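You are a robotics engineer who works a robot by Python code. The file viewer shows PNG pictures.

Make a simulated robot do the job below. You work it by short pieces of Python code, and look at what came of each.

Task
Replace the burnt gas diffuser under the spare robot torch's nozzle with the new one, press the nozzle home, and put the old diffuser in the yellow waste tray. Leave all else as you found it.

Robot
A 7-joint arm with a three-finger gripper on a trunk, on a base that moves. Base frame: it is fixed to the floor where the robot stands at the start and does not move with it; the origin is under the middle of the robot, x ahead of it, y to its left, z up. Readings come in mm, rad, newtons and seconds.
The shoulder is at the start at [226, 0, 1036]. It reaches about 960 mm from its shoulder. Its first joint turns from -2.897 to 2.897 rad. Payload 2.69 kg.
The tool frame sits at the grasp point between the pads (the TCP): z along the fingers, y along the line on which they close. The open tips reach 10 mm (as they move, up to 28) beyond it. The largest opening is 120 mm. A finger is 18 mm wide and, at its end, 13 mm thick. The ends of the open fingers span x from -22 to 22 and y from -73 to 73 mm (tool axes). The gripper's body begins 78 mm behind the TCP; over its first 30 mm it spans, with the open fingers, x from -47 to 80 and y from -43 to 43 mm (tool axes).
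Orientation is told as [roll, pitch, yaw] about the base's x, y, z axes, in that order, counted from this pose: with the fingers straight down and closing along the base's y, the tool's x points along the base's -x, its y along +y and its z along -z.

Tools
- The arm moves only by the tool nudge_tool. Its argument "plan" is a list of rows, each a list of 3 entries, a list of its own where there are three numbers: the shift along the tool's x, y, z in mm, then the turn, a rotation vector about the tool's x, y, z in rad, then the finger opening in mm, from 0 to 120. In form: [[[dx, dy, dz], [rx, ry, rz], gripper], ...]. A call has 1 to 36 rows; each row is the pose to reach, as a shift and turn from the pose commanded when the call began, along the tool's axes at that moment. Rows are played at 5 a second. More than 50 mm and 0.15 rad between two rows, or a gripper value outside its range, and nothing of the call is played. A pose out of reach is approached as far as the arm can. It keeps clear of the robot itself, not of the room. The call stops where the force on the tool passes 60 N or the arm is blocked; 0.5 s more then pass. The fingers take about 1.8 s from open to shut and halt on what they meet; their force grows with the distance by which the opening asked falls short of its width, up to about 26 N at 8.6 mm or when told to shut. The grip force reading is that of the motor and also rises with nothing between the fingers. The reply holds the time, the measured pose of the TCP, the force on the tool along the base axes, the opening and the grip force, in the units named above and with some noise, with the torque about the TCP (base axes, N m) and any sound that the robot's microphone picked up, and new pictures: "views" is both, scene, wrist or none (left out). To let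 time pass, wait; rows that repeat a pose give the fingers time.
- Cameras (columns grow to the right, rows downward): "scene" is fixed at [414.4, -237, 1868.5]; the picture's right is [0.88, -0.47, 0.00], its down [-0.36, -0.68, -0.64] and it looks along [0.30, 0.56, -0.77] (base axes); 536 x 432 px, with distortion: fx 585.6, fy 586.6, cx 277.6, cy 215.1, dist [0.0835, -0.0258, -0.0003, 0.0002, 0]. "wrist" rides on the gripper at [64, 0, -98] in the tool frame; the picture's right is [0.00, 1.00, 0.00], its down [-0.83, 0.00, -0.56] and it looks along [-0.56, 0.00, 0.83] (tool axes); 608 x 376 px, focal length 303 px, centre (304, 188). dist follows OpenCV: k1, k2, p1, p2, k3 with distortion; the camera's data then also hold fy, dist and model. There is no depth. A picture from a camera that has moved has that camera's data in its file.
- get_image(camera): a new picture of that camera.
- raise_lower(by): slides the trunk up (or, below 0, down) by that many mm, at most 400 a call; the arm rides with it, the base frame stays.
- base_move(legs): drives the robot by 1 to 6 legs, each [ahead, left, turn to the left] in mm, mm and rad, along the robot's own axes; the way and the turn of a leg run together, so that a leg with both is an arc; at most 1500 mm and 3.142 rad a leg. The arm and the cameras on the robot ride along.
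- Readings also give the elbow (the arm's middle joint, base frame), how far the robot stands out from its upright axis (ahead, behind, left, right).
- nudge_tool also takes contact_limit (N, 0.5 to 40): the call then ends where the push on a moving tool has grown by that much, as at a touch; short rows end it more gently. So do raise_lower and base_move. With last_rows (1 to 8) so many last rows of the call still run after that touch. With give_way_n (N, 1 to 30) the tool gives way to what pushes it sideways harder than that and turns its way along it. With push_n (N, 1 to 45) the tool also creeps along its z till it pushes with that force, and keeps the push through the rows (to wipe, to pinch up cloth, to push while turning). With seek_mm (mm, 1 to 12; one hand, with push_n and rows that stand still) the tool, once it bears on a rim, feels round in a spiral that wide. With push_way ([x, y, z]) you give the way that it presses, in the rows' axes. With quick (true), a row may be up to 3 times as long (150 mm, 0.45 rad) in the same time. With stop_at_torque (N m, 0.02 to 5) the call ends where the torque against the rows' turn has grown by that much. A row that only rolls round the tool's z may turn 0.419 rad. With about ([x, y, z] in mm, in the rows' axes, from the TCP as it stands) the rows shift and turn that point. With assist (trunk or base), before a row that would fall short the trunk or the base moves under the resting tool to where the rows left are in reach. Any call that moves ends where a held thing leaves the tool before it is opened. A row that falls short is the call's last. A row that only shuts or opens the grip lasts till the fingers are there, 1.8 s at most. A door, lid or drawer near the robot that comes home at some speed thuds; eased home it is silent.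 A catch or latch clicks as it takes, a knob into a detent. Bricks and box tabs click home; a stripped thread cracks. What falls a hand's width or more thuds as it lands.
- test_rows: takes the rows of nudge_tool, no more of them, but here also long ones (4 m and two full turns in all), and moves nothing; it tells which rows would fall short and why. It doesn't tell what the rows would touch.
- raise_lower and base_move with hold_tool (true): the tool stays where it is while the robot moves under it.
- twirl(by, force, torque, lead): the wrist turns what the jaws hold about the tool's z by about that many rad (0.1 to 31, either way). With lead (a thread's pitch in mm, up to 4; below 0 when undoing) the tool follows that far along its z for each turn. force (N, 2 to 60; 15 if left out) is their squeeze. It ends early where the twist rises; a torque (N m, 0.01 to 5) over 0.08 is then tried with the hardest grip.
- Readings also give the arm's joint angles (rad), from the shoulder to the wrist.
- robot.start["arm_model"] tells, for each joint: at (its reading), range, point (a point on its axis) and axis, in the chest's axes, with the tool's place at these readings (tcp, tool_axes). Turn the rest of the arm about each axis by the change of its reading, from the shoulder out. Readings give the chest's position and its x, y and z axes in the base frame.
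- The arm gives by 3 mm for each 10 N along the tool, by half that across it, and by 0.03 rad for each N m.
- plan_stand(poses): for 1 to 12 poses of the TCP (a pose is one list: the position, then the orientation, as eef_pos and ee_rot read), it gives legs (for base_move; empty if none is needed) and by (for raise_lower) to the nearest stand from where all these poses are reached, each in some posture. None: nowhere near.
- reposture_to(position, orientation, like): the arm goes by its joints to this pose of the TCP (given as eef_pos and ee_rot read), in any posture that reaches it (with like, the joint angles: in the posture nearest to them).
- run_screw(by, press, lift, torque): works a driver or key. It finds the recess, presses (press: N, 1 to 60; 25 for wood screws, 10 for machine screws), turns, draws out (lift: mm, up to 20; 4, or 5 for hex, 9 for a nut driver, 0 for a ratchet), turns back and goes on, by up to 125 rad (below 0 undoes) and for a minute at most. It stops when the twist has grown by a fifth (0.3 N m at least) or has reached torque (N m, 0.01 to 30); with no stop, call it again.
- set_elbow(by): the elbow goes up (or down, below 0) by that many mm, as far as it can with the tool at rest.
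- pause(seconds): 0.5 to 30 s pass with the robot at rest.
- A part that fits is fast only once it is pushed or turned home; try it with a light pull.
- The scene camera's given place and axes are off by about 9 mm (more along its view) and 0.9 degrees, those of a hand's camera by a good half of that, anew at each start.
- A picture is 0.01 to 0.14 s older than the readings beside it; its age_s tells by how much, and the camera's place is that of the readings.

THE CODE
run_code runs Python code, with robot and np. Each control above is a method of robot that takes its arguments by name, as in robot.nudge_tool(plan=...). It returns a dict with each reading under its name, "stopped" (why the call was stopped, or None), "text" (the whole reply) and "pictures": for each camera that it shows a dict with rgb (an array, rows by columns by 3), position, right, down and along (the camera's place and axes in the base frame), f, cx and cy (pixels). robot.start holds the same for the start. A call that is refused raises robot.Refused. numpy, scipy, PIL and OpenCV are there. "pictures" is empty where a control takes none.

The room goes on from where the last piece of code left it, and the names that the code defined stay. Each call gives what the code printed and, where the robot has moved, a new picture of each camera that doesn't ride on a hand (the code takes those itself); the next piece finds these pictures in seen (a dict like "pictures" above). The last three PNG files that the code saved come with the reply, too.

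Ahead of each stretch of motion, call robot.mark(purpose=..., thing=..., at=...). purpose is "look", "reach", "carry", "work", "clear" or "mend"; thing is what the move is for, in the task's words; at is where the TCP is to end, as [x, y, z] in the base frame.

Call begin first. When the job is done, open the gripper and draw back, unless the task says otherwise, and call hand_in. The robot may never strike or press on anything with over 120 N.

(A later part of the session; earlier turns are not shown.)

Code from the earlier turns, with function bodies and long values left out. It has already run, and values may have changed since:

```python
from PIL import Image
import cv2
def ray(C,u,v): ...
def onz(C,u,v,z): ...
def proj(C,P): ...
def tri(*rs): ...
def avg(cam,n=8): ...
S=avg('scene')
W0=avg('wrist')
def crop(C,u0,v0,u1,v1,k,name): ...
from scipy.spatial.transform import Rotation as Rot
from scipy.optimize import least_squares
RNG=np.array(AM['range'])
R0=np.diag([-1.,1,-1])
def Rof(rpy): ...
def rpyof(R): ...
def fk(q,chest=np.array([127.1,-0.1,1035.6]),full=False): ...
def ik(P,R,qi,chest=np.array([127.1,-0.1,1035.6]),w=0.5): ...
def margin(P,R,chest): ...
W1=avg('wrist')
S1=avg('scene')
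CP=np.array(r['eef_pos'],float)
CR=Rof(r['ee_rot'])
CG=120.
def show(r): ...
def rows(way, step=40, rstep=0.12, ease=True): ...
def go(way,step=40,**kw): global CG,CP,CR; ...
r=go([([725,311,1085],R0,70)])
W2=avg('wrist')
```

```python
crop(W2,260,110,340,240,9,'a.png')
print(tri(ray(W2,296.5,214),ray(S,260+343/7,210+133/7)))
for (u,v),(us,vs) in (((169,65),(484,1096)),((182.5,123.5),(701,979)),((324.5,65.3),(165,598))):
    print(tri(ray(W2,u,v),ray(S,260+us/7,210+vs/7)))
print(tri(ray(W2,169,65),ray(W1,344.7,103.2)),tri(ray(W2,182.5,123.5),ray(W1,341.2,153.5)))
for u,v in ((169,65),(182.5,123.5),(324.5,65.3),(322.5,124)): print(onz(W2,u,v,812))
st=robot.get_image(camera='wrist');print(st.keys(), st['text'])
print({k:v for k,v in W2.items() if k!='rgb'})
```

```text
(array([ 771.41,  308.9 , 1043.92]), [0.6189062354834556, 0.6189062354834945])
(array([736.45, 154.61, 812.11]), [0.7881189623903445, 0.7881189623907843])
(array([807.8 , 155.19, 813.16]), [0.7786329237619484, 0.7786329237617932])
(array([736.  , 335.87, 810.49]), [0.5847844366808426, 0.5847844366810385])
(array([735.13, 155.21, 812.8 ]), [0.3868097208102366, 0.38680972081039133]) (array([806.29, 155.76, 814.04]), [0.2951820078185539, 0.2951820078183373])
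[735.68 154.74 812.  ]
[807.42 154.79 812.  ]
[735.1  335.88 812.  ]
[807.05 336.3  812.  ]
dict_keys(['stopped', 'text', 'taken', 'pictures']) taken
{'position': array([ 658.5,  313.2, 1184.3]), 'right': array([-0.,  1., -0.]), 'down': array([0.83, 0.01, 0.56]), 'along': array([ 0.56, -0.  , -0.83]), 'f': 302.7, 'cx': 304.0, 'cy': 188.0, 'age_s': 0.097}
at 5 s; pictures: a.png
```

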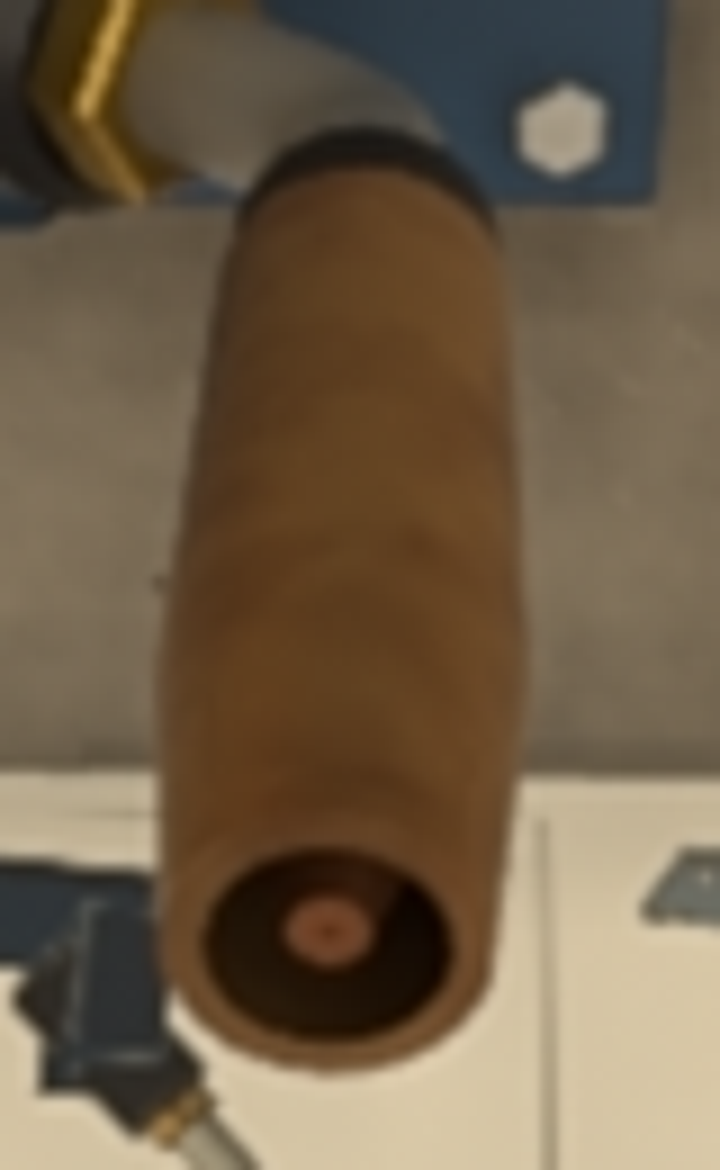

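```python
def cropg(C,u0,v0,u1,v1,k,name,gain=1.0,pts=(),grid=10):
    im=cv2.resize(np.clip(C['rgb'][v0:v1,u0:u1]*float(gain),0,255).astype(np.uint8),None,fx=k,fy=k,interpolation=cv2.INTER_CUBIC)
    for p in pts:
        cv2.circle(im,(int(round((p[0]-u0)*k)),int(round((p[1]-v0)*k))),1,(0,255,0),-1)
    Image.fromarray(im).save(name)
cropg(W2,160,110,240,235,9,'a.png',1.8)
cropg(W2,370,85,465,260,7,'b.png',1.8)
```

```text
at 5 s; pictures: a.png, b.png
```

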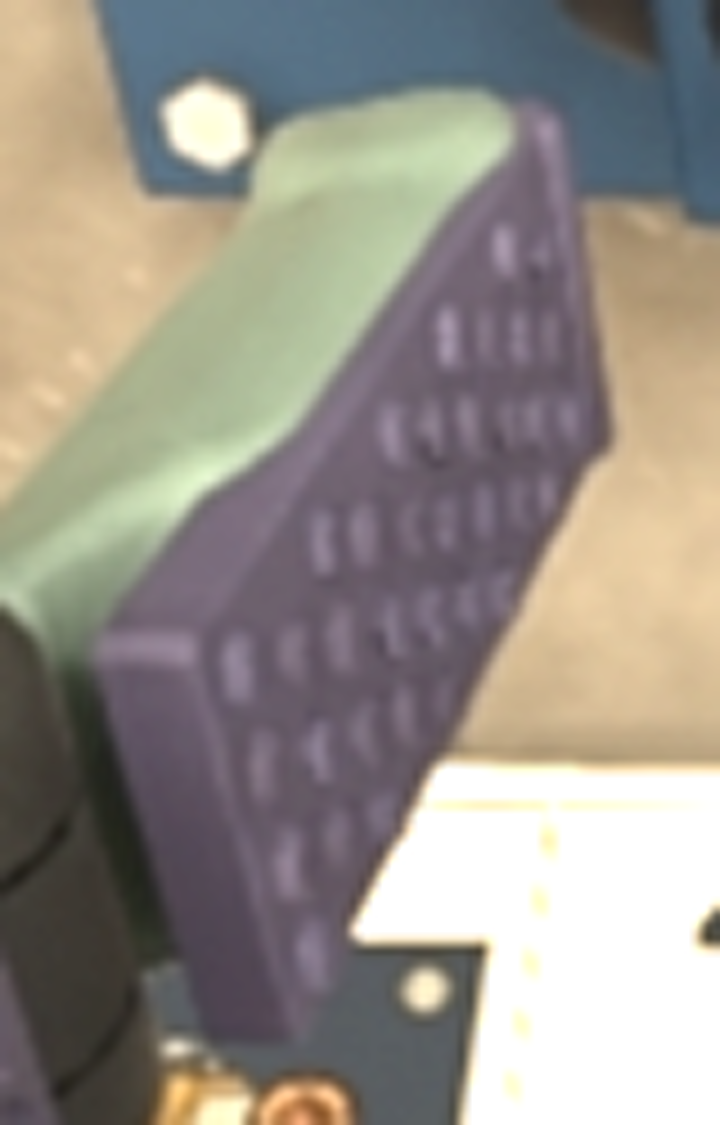

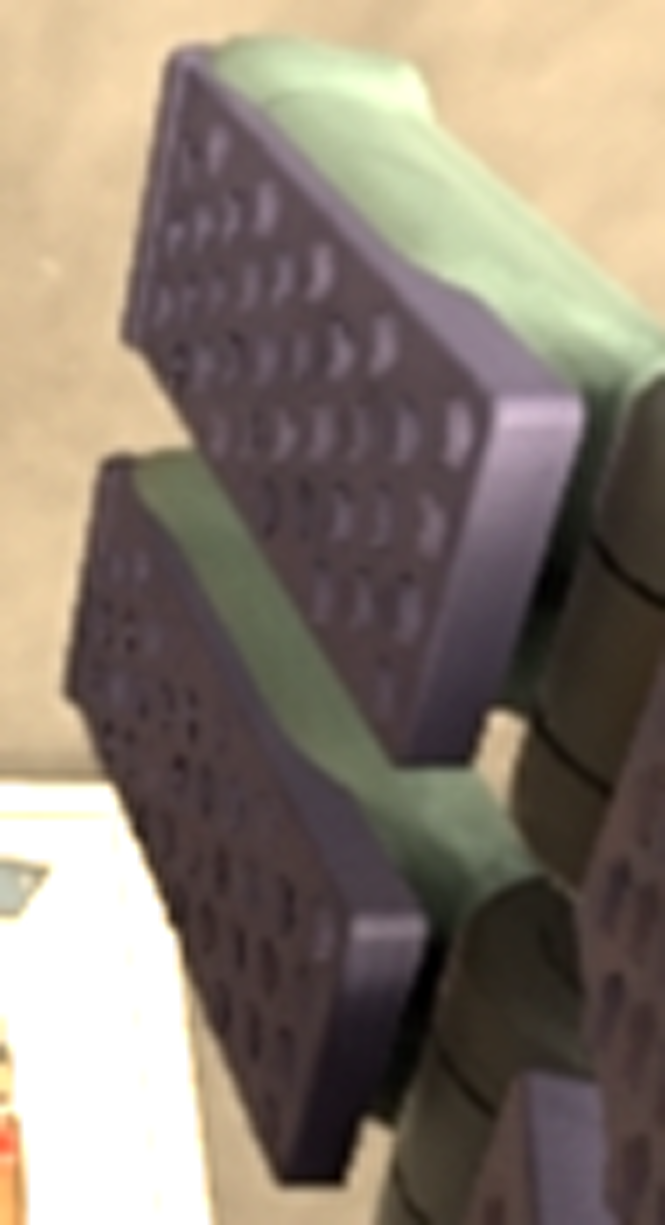

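```python
al=np.array([-0.5565,0,0.8308]);al/=np.linalg.norm(al);rt=np.array([0,1.,0]);dn=np.cross(al,rt)
def toolcam(p=np.zeros(6)):
    R=Rot.from_rotvec(p[3:6]).as_matrix()
    return dict(position=np.array([64,0,-98.])+p[:3],right=R@rt,down=R@dn,along=R@al,f=302.7,cx=304.,cy=188.)
TC=toolcam()
def ony(C,u,v,y):
    o,d=ray(C,u,v); return o+d*(y-o[1])/d[1]
L=[(160+u/9,110+v/9) for u,v in ((560,108),(612,440),(198,640),(305,1040))]
Rr=[(370+u/7,85+v/7) for u,v in ((170,52),(123,338),(103,462),(64,692),(495,400),(402,766),(353,920),(282,1184))]
for p in L: print(ony(TC,*p,-35))
for p in Rr: print(ony(TC,*p,35))
for C,P,rp in ((W0,[554.8,-277.5,1096.3],[0,0,-.001]),(W1,[676,102.8,1096],[0,0,-.001]),(W2,r['eef_pos'],r['ee_rot'])):
    R=Rof(rp);print(R.T@(C['position']-P),1000*R.T@C['right'],1000*R.T@C['along'])
```

```text
[ 15.37 -35.    25.36]
[ -2.44 -35.    25.28]
[ 17.31 -35.   -24.75]
[  0.54 -35.   -24.7 ]
[29.48 35.   20.11]
[12.49 35.   20.08]
[ 4.28 35.   19.98]
[-12.86  35.    20.21]
[ 30.63  35.   -27.08]
[ 14.72  35.   -27.7 ]
[  6.26  35.   -27.15]
[ -9.57  35.   -27.3 ]
[ 63.5   -0.26 -98.9 ] [   5.1 1000.     0.6] [-556.5     2.36  830.8 ]
[ 66.3    0.63 -98.6 ] [   4.7 1000.     1.8] [-556.5     1.06  830.9 ]
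[ 64.6    0.38 -99.  ] [   6.2 1000.    -2. ] [-555.      5.1   831.88]
at 5 s; pictures: none, as the robot has not moved
```

```python
for u,v in ((295,277),(318,352),(130,432),(180,518)): print(ony(TC,u/2,v/2,-60))
for u,v in ((950,213),(923,297),(911,338),(889,405),(1148,345),(1092,452),(1060,505),(1010,582)): print(ony(TC,u/2,v/2,60))
S2=avg('scene')
def fingerpts(P,R,o,zt):
    return [np.array(P)+R@np.array([x,y,zt]) for x in(-9,9) for y in(-o/2,-o/2-13)]
cropg(S1,315,300,385,390,12,'a.png',1.5,proj(S1,fingerpts([676,102.8,1096],R0,120,10)))
cropg(S2,265,185,335,275,12,'b.png',1.5,proj(S2,fingerpts(r['eef_pos'],Rof(r['ee_rot']),70,23)))
```

```text
[ 15.18 -60.     8.98]
[ -1.58 -60.     8.83]
[ 15.87 -60.   -38.78]
[  0.23 -60.   -38.57]
[28.65 60.    6.16]
[12.33 60.    6.18]
[ 3.54 60.    5.79]
[-13.08  60.     5.95]
[ 29.43  60.   -40.2 ]
[ 14.41  60.   -40.89]
[  5.05  60.   -40.76]
[-11.83  60.   -40.04]
at 5 s; pictures: a.png, b.png
```

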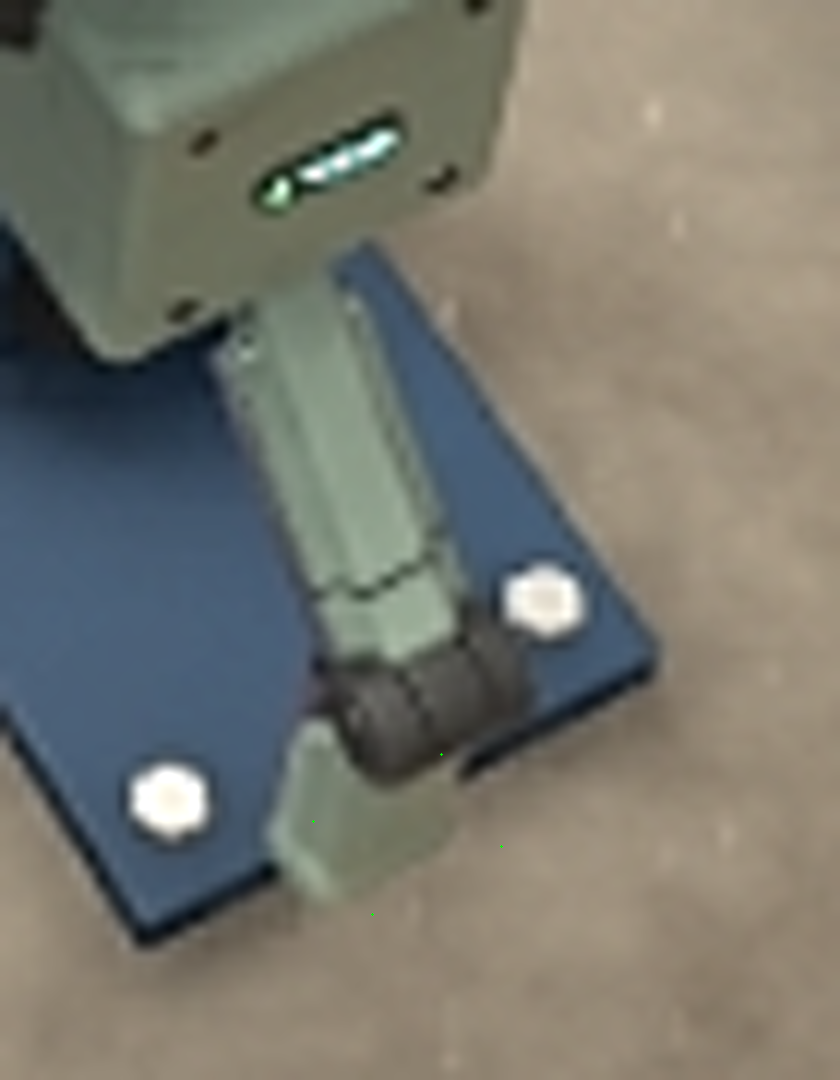

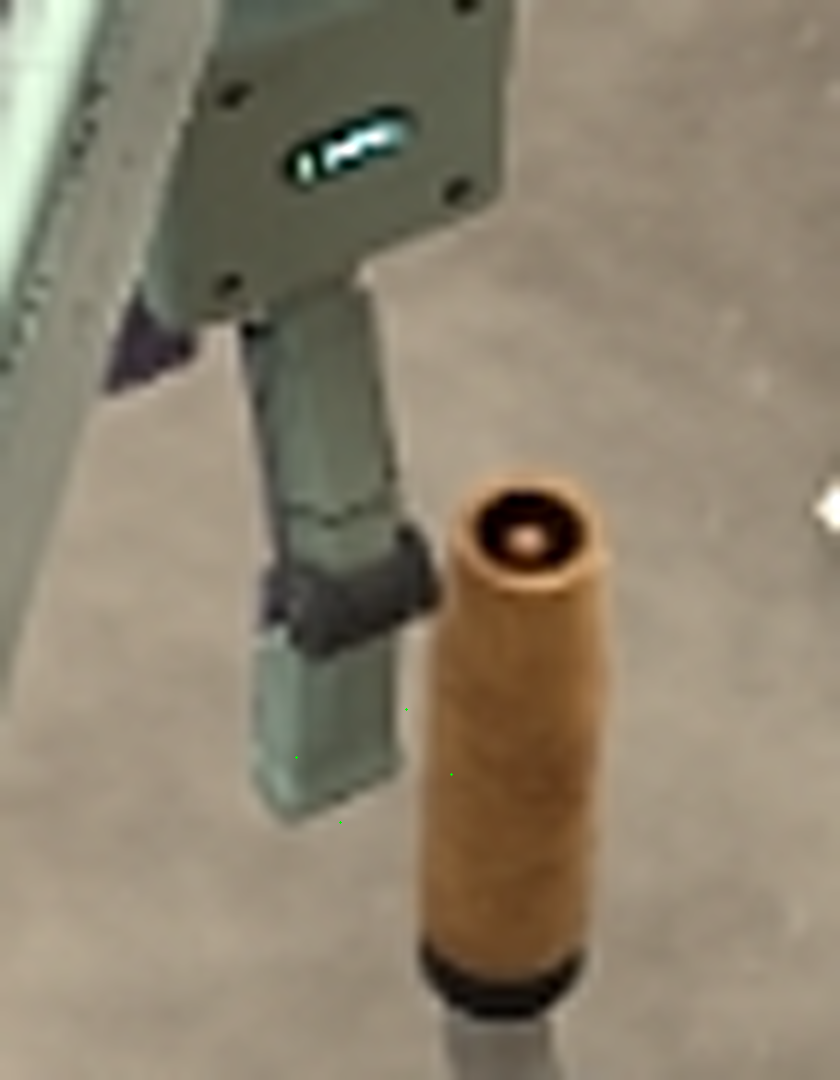

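```python
ps=[robot.get_image(camera='wrist')['pictures']['wrist'] for i in range(6)]
for p in ps: print(p['position'],1000*p['right'],1000*p['along'])
r=go([([760,309,1085],R0,55),([778,308.5,1075],R0,55),([778,308.5,1055],R0,55)])
W3=avg('wrist');crop(W3,0,0,608,376,2,'w.png');r3=r
print({k:v*(1 if k=='position' else 1000) for k,v in W3.items() if k in('position','right','along')})
```

```text
[ 658.5  313.2 1184.3] [  -4.2 1000.    -4. ] [ 555.    -1.  -831.9]
[ 658.5  313.2 1184.3] [  -4.2 1000.    -4. ] [ 555.    -1.  -831.9]
[ 658.5  313.2 1184.3] [  -4.2 1000.    -4. ] [ 555.    -1.  -831.9]
[ 658.5  313.2 1184.3] [  -4.2 1000.    -4. ] [ 555.    -1.  -831.9]
[ 658.5  313.2 1184.3] [  -4.2 1000.    -4. ] [ 555.    -1.  -831.9]
[ 658.5  313.2 1184.3] [  -4.2 1000.    -4. ] [ 555.    -1.  -831.9]
{'stopped': None, 'time_s': 6.5, 'eef_pos': [777.1, 311.2, 1055.0], 'ee_rot': [0.002, 0.0, -0.003], 'contact_force': [0.3, -0.6, -0.6], 'moment': [-0.01, 0.01, -0.01], 'width': 54.7, 'grasp_force': 0.2, 'joint angles': [1.178, 2.012, -1.23, 1.787, 2.086, -1.773, 0.742]}
  > joints allow a turn about the tool's z of: [0.524, -3.84]
{'position': array([ 713.3,  310.7, 1154. ]), 'right': array([  -3.6, 1000. ,   -1.5]), 'along': array([ 555.3,    0.7, -831.7])}
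at 6 s; pictures: scene, w.png
```

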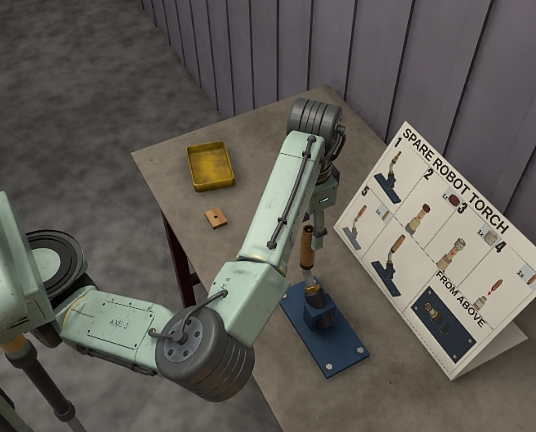

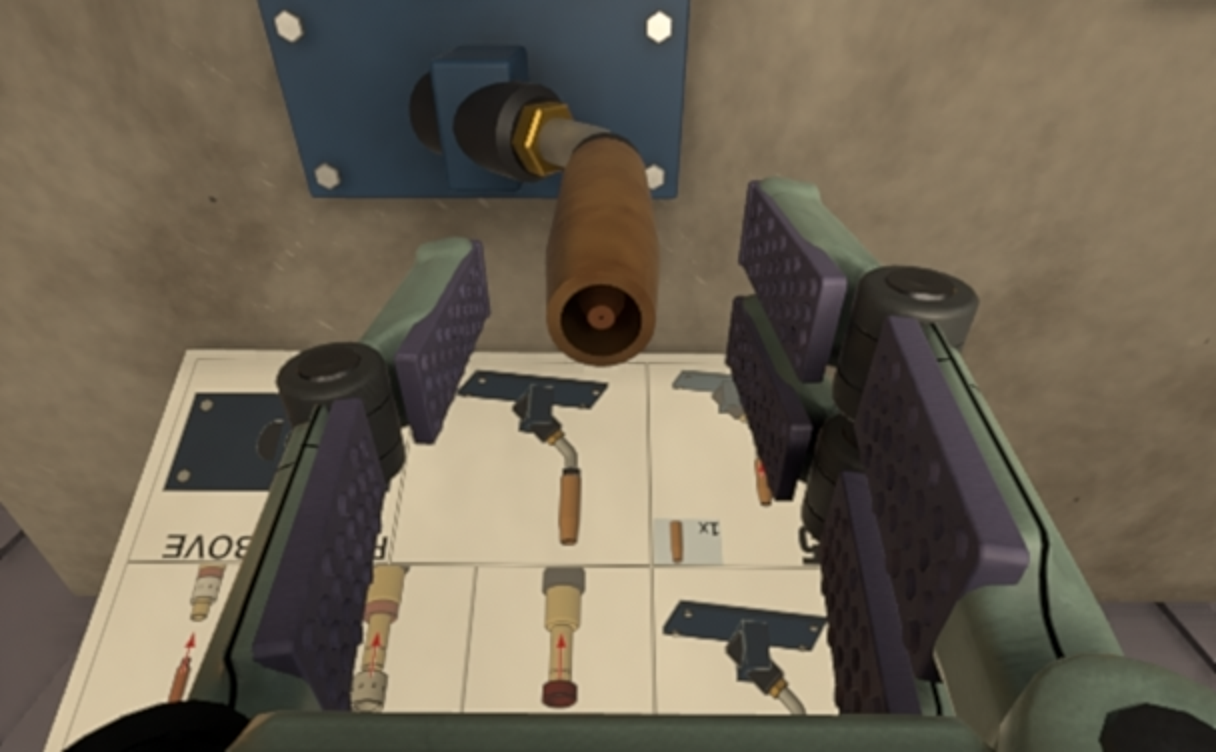

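```python
from scipy.ndimage import map_coordinates, gaussian_filter
def sample(C,uv,ch=None,sig=0.0):
    im=C['rgb'].astype(float); im=im.mean(2) if ch is None else im@np.array(ch,float)
    if sig: im=gaussian_filter(im,sig)
    uv=np.array(uv); return map_coordinates(im,[uv[...,1]-.5,uv[...,0]-.5],order=3,mode='nearest')
def circ_edges(C,c,rad,sign,angs=None,span=1.5,ch=None):
    angs=np.linspace(0,2*np.pi,48,endpoint=False) if angs is None else angs
    rs=np.linspace(rad-span,rad+span,61)
    P=np.array(c)+np.stack([np.outer(np.cos(angs),rs),np.outer(np.sin(angs),rs),np.zeros((len(angs),61))],-1)
    uv=proj(C,P.reshape(-1,3)).reshape(len(angs),61,2)
    g=np.gradient(sample(C,uv,ch,0.6),axis=1); g=g*sign if sign else abs(g)
    return uv[np.arange(len(angs)),g.argmax(1)]
def fitcirc(C,uv,z):
    P=np.array([onz(C,u,v,z) for u,v in uv])[:,:2]
    s=least_squares(lambda p:np.linalg.norm(P-p[:2],axis=1)-p[2],np.r_[P.mean(0),8],loss='soft_l1',f_scale=.1)
    return s.x,np.std(s.fun)
p,_=tri(ray(W2,296.5,214.8),ray(W3,300.5,159.7));print(p,_)
e2=circ_edges(W2,p,8,1);e3=circ_edges(W3,p,8,1)
for z in (1040,1042,1044,1046): print(z,fitcirc(W2,e2,z),fitcirc(W3,e3,z))
R=Rof(r['ee_rot']);print(R.T@(W3['position']-r['eef_pos']))
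for u,v in ((481,243),(491,312)): print(ony(TC,u/2,v/2,-27.35))
for u,v in ((748,186),(739,260),(733,299),(726,361)): print(ony(TC,u/2,v/2,27.35))
print(fitcirc(TC,e3,-98+1154-1044))
```

```text
[ 775.75  308.86 1038.39] [0.3732662835217817, 0.37326628352177393]
1040 (array([774.88, 308.51,   8.42]), np.float64(0.0561131957264704)) (array([775.48, 309.31,   8.65]), np.float64(0.04463883532819083))
1042 (array([773.26, 308.57,   8.3 ]), np.float64(0.05533153384670518)) (array([774.38, 309.34,   8.5 ]), np.float64(0.043855426467986756))
1044 (array([771.65, 308.64,   8.18]), np.float64(0.054550008908507495)) (array([773.29, 309.36,   8.35]), np.float64(0.043072029575049964))
1046 (array([770.04, 308.7 ,   8.07]), np.float64(0.05376862180014069)) (array([772.2 , 309.38,   8.19]), np.float64(0.042288644811199726))
[ 63.8   -0.49 -99.  ]
[ 15.24 -27.35  26.26]
[ -2.33 -27.35  27.9 ]
[29.02 27.35 20.92]
[13.78 27.35 20.49]
[ 4.28 27.35 21.43]
[-11.2   27.35  20.52]
(array([ 3.8 , -1.39,  8.36]), np.float64(0.043585207997372095))
at 6 s; pictures: none, as the robot has not moved
```

```python
sift=cv2.SIFT_create(contrastThreshold=0.01)
def feats(C):
    g=cv2.cvtColor(cv2.resize(C['rgb'],None,fx=2,fy=2,interpolation=cv2.INTER_CUBIC),cv2.COLOR_RGB2GRAY)
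    k,d=sift.detectAndCompute(g,None);return (np.array([x.pt for x in k])+.25)/2,d
def match(A,B):
    ka,da=feats(A);kb,db=feats(B);out=[]
    for m,n in cv2.BFMatcher().knnMatch(da,db,k=2):
        if m.distance<.7*n.distance:
            a,b=ka[m.queryIdx],kb[m.trainIdx]
            p,e=tri(ray(A,*a),ray(B,*b))
            if e[0]<2 and 770<p[2]<1100 and np.linalg.norm(a-b)>3: out.append((a,b,p))
    return out
for A,B in ((W0,W1),(W1,W2),(W2,W3),(W1,W3)):
    m=match(A,B);P=np.array([x[2] for x in m]);t=P[(P[:,2]<815)&(P[:,0]<920)] if len(m) else P
    print(len(m),len(t),np.median(t[:,2]) if len(t) else None)
```

```text
4 2 802.5532955205972
89 10 797.0813377425801
126 19 798.2579249033033
89 3 798.6340386543118
at 6 s; pictures: none, as the robot has not moved
```

```python
robot.mark(purpose='reach',thing='nozzle of the spare torch',at=[782,309,1002])
r=go([([782.5,306.6,1035],R0,45),([782.5,306.6,1002],R0,45)],step=20)
W4=avg('wrist');crop(W4,0,0,608,376,2,'w.png');r4=r
print({k:v*(1 if k=='position' else 1000) for k,v in W4.items() if k in('position','right','along')})
```

```text
{'stopped': None, 'time_s': 7.6, 'eef_pos': [782.8, 308.2, 1003.8], 'ee_rot': [0.002, 0.0, -0.003], 'contact_force': [-0.4, -0.8, -0.5], 'moment': [0.03, 0.05, 0.0], 'width': 44.8, 'grasp_force': 0.1, 'joint angles': [1.187, 1.953, -1.309, 1.864, 2.014, -1.693, 0.757]}
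  > joints allow a turn about the tool's z of: [1.047, -3.84]
{'position': array([ 716.7,  307.7, 1100.4]), 'right': array([  -3.7, 1000. ,    0. ]), 'along': array([ 557.6,    2.1, -830.1])}
at 8 s; pictures: scene, w.png
```

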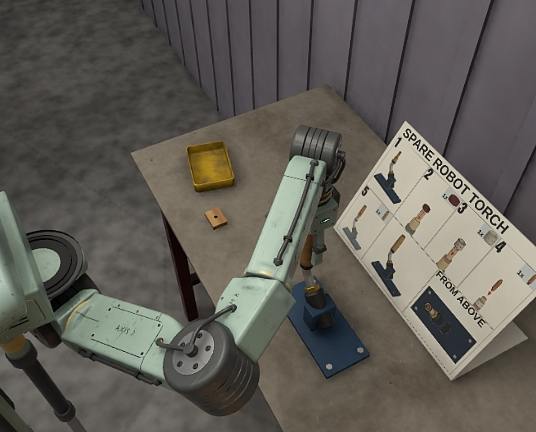

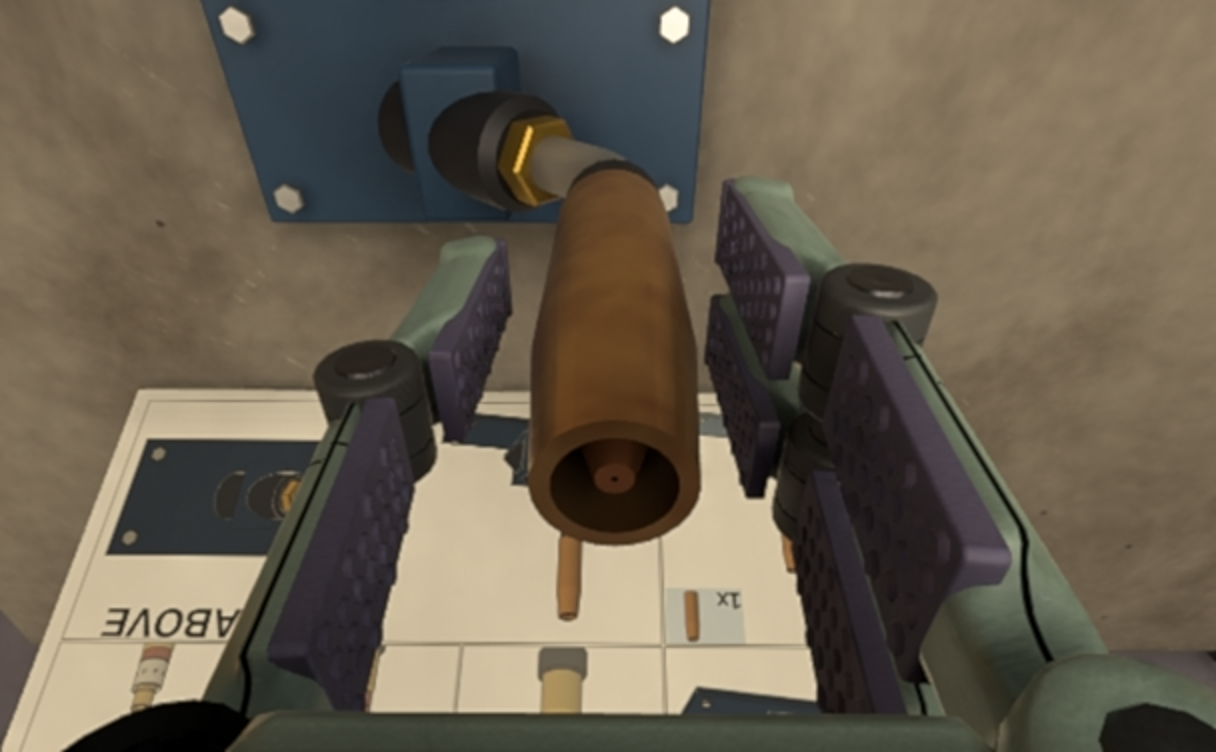

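```python
p,_=tri(ray(W2,296.5,214.8),ray(W3,300.5,159.7),ray(W4,307.4,243.5));print(p,_)
e4=circ_edges(W4,onz(W4,307.4,244,p[2]),8.6,1)
for z in (1038,1040,1042,1044): print(z,fitcirc(W2,e2,z)[0],fitcirc(W3,e3,z)[0],fitcirc(W4,e4,z))
def corr(C,g,l=np.zeros(6)):
    # g: common offset in camera frame (pos, rot); l: per-view noise in base frame
    M=np.array([C['right'],C['down'],C['along']]).T
    U,_,Vt=np.linalg.svd(M);M=U@Vt
    M2=Rot.from_rotvec(l[3:]).as_matrix()@M@Rot.from_rotvec(g[3:]).as_matrix()
    D=dict(C);D['position']=C['position']+M@g[:3]+l[:3];D['right'],D['down'],D['along']=M2.T;return D
def rays(C,uv):
    uv=np.array(uv);d=((uv[:,:1]-C['cx'])*C['right']+(uv[:,1:]-C['cy'])*C['down'])/C['f']+C['along']
    return d/np.linalg.norm(d,axis=1)[:,None]
def onzs(C,uv,z):
    d=rays(C,uv);return C['position']+d*((z-C['position'][2])/d[:,2:])
V=[W1,W2,W3,W4];E={1:e2,2:e3,3:e4}
MM={(i,j):match(V[i],V[j]) for i in range(4) for j in range(i+1,4)}
def res(x):
    g=np.r_[0,0,0,x[:3]];Cs=[corr(V[i],g,x[8+6*i:14+6*i]) for i in range(4)];o=[x[:3]/.009]
    for i in range(4): o.append(x[8+6*i:14+6*i]/np.array([.7,.7,.7,.002,.002,.002]))
    for (i,j),m in MM.items():
        a=rays(Cs[i],[k[0] for k in m]);b=rays(Cs[j],[k[1] for k in m]);t=Cs[j]['position']-Cs[i]['position']
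        n=np.cross(t,a);n/=np.linalg.norm(n,axis=1)[:,None];e=(n*b).sum(1)*302/.3;o.append(e/np.sqrt(1+e*e/4))
    for i,e in E.items():
        P=onzs(Cs[i],e,x[5]);d=np.linalg.norm(Cs[i]['position']-x[3:6])
        o.append((np.linalg.norm(P[:,:2]-x[3:5],axis=1)-x[6]-x[7]*d/302)/.1)
    o.append([x[7]/.15])
    return np.concatenate(o)
s=least_squares(res,np.r_[0,0,0,p,8.5,0,np.zeros(24)],x_scale='jac');x=s.x
sd=np.sqrt(np.diag(np.linalg.inv(s.jac.T@s.jac)))
print(x[:3]*1000,sd[:3]*1000,x[3:8],sd[3:8]);print(x[8:].reshape(4,6)*[1,1,1,1000,1000,1000])
```

```text
[ 774.14  308.89 1041.08] [0.5568148679679819, 0.41647621245198246, 0.29470338767439996]
1038 [776.49 308.44   8.53] [776.57 309.29   8.8 ] (array([777.83, 308.89,   9.19]), np.float64(0.03853457739711279))
1040 [774.88 308.51   8.42] [775.48 309.31   8.65] (array([775.87, 308.85,   8.89]), np.float64(0.0372994211838508))
1042 [773.26 308.57   8.3 ] [774.38 309.34   8.5 ] (array([773.91, 308.81,   8.6 ]), np.float64(0.036064270846294676))
1044 [771.65 308.64   8.18] [773.29 309.36   8.35] (array([771.95, 308.77,   8.3 ]), np.float64(0.03482912647042073))
[-0.4  -3.3   2.46] [3.08 2.88 4.  ] [ 772.06  308.48 1044.34    8.4    -0.36] [0.64 0.57 0.69 0.06 0.07]
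[[ 0.28 -0.23  0.14  1.09 -0.21 -0.1 ]
 [ 0.53  1.04  0.35 -3.45  1.   -0.68]
 [-0.83 -0.83 -1.    2.3  -1.93  1.08]
 [ 0.01  0.02  0.51 -0.    1.11 -0.48]]
at 8 s; pictures: none, as the robot has not moved
```

```python
r=go([([781,306.9,1002],R0,30),([781,306.9,1002],R0,0),([781,306.9,1002],R0,0),([781,306.9,1002],R0,0)])
W5=avg('wrist');crop(W5,0,0,608,376,2,'w.png');r5=r
def cam(C): print({k:v*(1 if k=='position' else 1000) for k,v in C.items() if k in('position','right','along')})
cam(W5)
```

```text
{'stopped': None, 'time_s': 8.9, 'eef_pos': [780.6, 308.9, 1002.6], 'ee_rot': [0.002, -0.002, -0.003], 'contact_force': [-0.8, -1.0, -0.2], 'moment': [0.01, -0.02, 0.02], 'width': 27.7, 'grasp_force': 25.4, 'joint angles': [1.192, 1.953, -1.306, 1.871, 2.016, -1.693, 0.761]}
  > mean force: [0.03, -1.07, -0.12]
  > joints allow a turn about the tool's z of: [0.873, -3.84]
{'position': array([ 715. ,  306.6, 1100.2]), 'right': array([  -2.9, 1000. ,   -1.3]), 'along': array([ 557. ,    0.5, -830.6])}
at 9 s; pictures: scene, w.png
```

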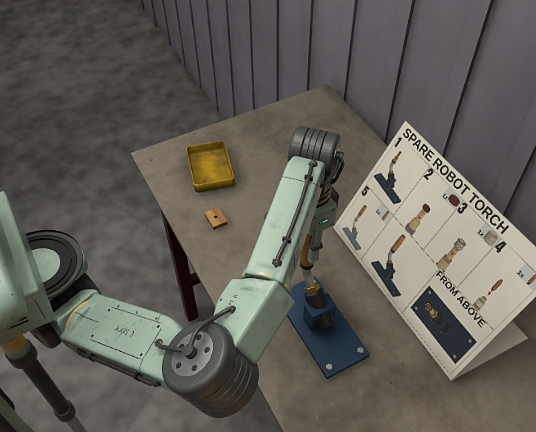

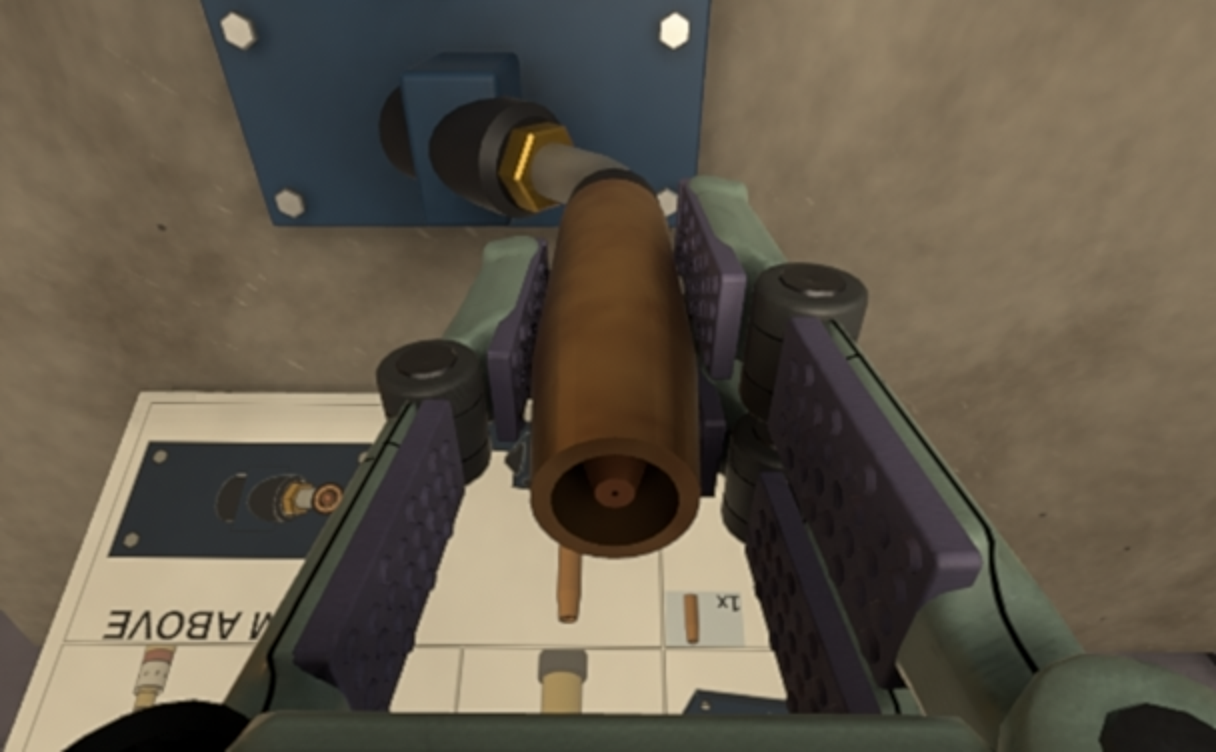

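```python
AX=np.array([781,306.8])
robot.mark(purpose='work',thing='nozzle (pull it off the torch)',at=[781,309,1115])
r=go([([*AX,1022],R0,0)],step=3,contact_limit=38)
W6=avg('wrist');crop(W6,0,0,608,376,2,'w.png');cam(W6)
```

```text
{'stopped': None, 'time_s': 10.7, 'eef_pos': [780.6, 307.6, 1021.7], 'ee_rot': [0.0, 0.0, -0.003], 'contact_force': [-0.7, 0.0, -12.0], 'moment': [0.01, 0.06, 0.04], 'width': 27.7, 'grasp_force': 26.0, 'joint angles': [1.183, 1.97, -1.274, 1.838, 2.039, -1.73, 0.754]}
  > joints allow a turn about the tool's z of: [0.873, -3.84]
{'position': array([ 715.9,  308.4, 1120.4]), 'right': array([  -2.8, 1000. ,   -1.2]), 'along': array([ 556.8,    0.6, -830.7])}
at 11 s; pictures: scene, w.png
```

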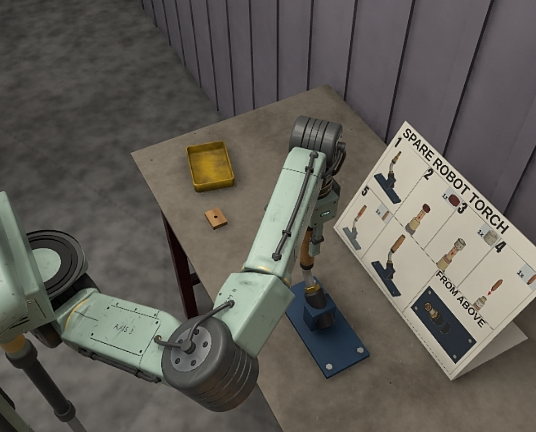

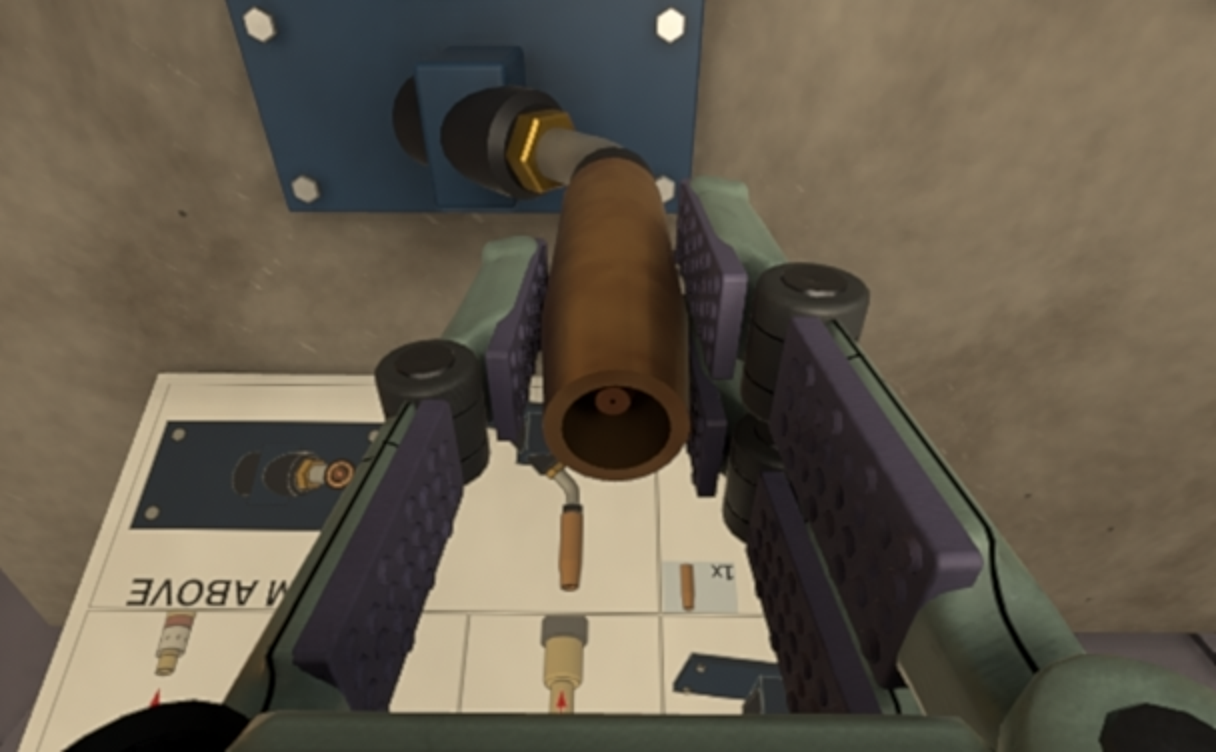

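```python
def fittop(C,u,v,z0,rad=8.4,bias=-0.36):
    z=z0
    for it in range(2):
        c=onz(C,u,v,z);e=circ_edges(C,c,rad,1,span=2)
        s=least_squares(lambda p:np.linalg.norm(onzs(C,e,p[2])[:,:2]-p[:2],axis=1)-rad-bias*np.linalg.norm(C['position']-p)/302,c,loss='soft_l1',f_scale=.1)
        z=s.x[2];u,v=proj(C,s.x)
    return s.x,np.std(s.fun)
print(fittop(W5,307.4,250.5,1044),fittop(W6,308,214.5,1049))
print(tri(ray(W5,307.3,246.5),ray(W6,306.2,200.5),ray(W3,300.5,158.5),ray(W2,296.5,213.5)))
S6=avg('scene');cropg(S6,280,200,345,300,10,'a.png',1.5);cropg(W6,260,65,360,250,6,'b.png',1.6)
```

```text
(array([ 772.62,  307.6 , 1043.99]), np.float64(0.4162755149836906)) (array([ 769.08,  309.9 , 1056.11]), np.float64(0.5870810591998783))
(array([ 774.27,  308.65, 1040.04]), [1.0940432394945057, 0.6508163935453711, 0.6110467102767524, 0.7033514834998809])
at 11 s; pictures: a.png, b.png
```

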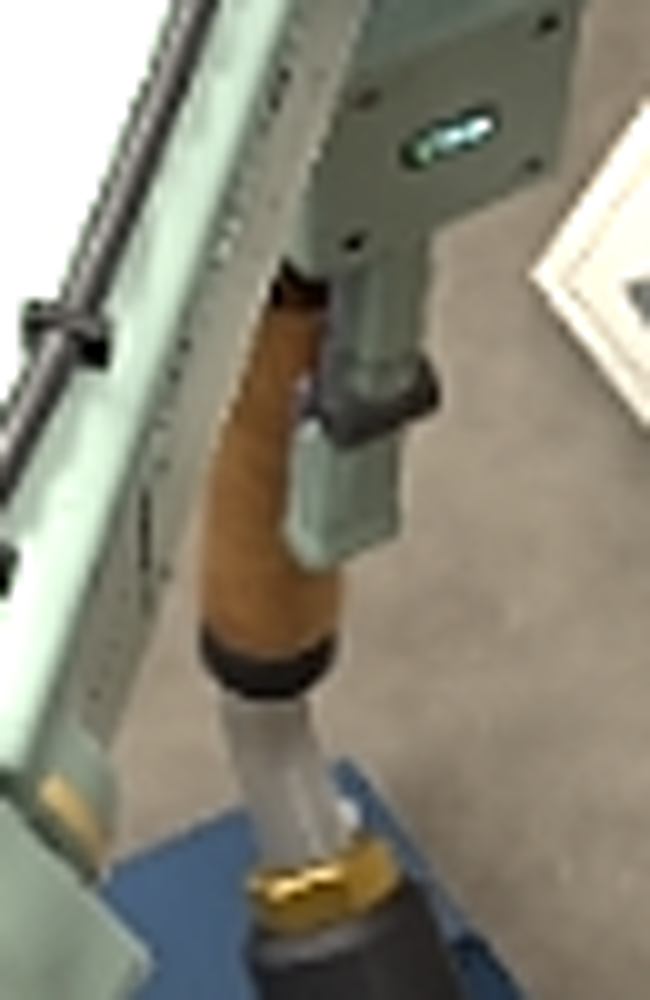

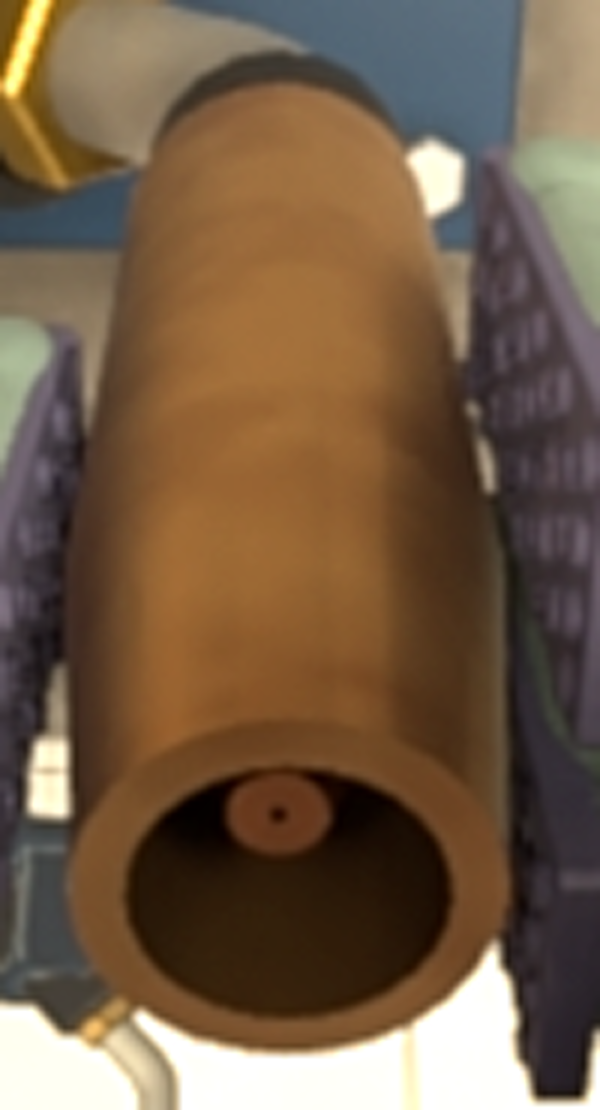

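```python
r=go([([*AX,1030],R0,0)],step=1.2,contact_limit=30)
W7=avg('wrist');crop(W7,0,0,608,376,2,'w.png');cam(W7)
```

```text
{'stopped': None, 'time_s': 12.4, 'eef_pos': [780.9, 307.0, 1028.6], 'ee_rot': [0.0, 0.002, -0.003], 'contact_force': [-1.4, -0.7, -12.6], 'moment': [-0.02, 0.09, 0.05], 'width': 27.7, 'grasp_force': 26.0, 'joint angles': [1.178, 1.977, -1.265, 1.822, 2.046, -1.744, 0.749]}
  > joints allow a turn about the tool's z of: [0.698, -3.84]
{'position': array([ 716.1,  306.9, 1127.2]), 'right': array([  -3. , 1000. ,   -1.6]), 'along': array([ 554.1,    0.3, -832.5])}
at 12 s; pictures: scene, w.png
```

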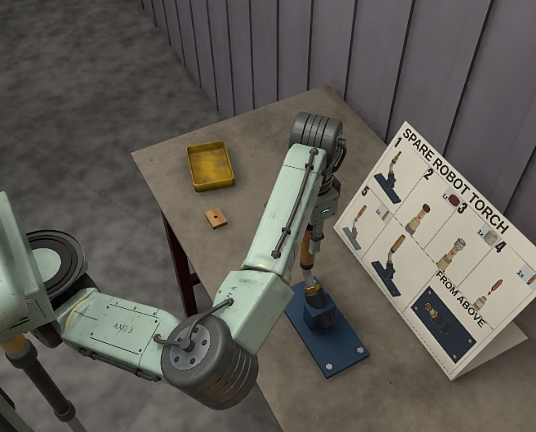

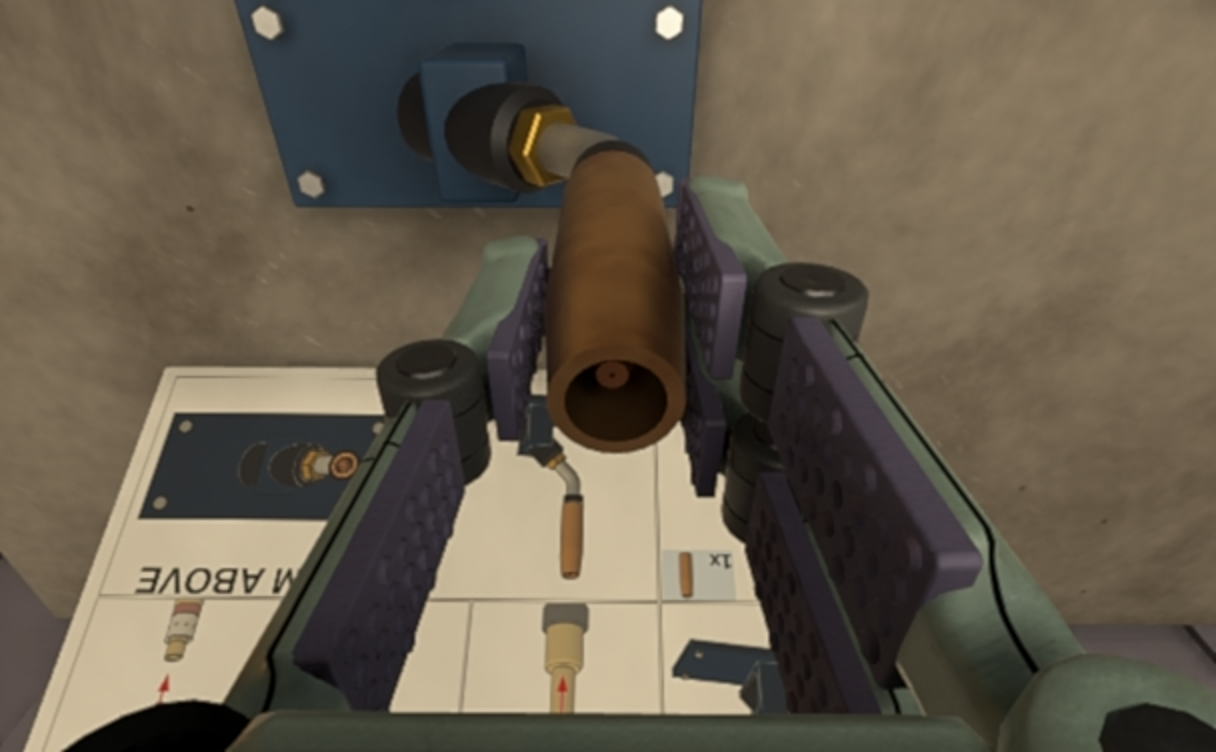

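```python
def fittop(C,u,v,z0,rad=8.4,bias=-0.36,span=1.0,ch=(1,0,0)):
    z=z0
    for it in range(3):
        c=onz(C,u,v,z);e=circ_edges(C,c,rad,1,span=span,ch=ch)
        s=least_squares(lambda p:np.linalg.norm(onzs(C,e,p[2])[:,:2]-p[:2],axis=1)-rad-bias*np.linalg.norm(C['position']-p)/302,c,loss='soft_l1',f_scale=.05)
        z=s.x[2];u,v=proj(C,s.x)
    return s.x,np.median(abs(s.fun))
def T(C): return dict(TC,rgb=C['rgb'])
for C,u,v,z in ((W4,307.4,243.5,-41),(W5,307.4,250,-41),(W6,308,214,-28),(W7,308.5,199.5,-20)): print(fittop(T(C),u,v,z))
for C,u,v in ((W4,307.2,239.3),(W5,307.3,246.5),(W6,306.3,200.6),(W7,306,187.7)): print(onz(TC,u,v,-98+C['position'][2]-1042.5))
ims=[cv2.resize(np.clip(C['rgb'][60:290,255:360]*1.7,0,255).astype(np.uint8),None,fx=5,fy=5,interpolation=cv2.INTER_CUBIC) for C in (W5,W6,W7)]
Image.fromarray(np.hstack(ims)).save('a.png')
S7=avg('scene')
ims=[cv2.resize(np.clip(C['rgb'][205:295,285:330]*1.5,0,255).astype(np.uint8),None,fx=11,fy=11,interpolation=cv2.INTER_CUBIC) for C in (S2,S6,S7)]
Image.fromarray(np.hstack(ims)).save('b.png')
```

```text
(array([  8.74,   0.86, -41.45]), np.float64(0.025164454051562826))
(array([  6.32,   0.91, -41.65]), np.float64(0.029400431757453854))
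(array([  5.24,   1.25, -25.16]), np.float64(0.05134265769787838))
(array([  5.51,   1.3 , -18.53]), np.float64(0.04978623135429687))
[  9.18   0.83 -40.1 ]
[  6.79   0.87 -40.3 ]
[  6.99   0.73 -20.1 ]
[  7.39   0.67 -13.3 ]
at 12 s; pictures: a.png, b.png
```

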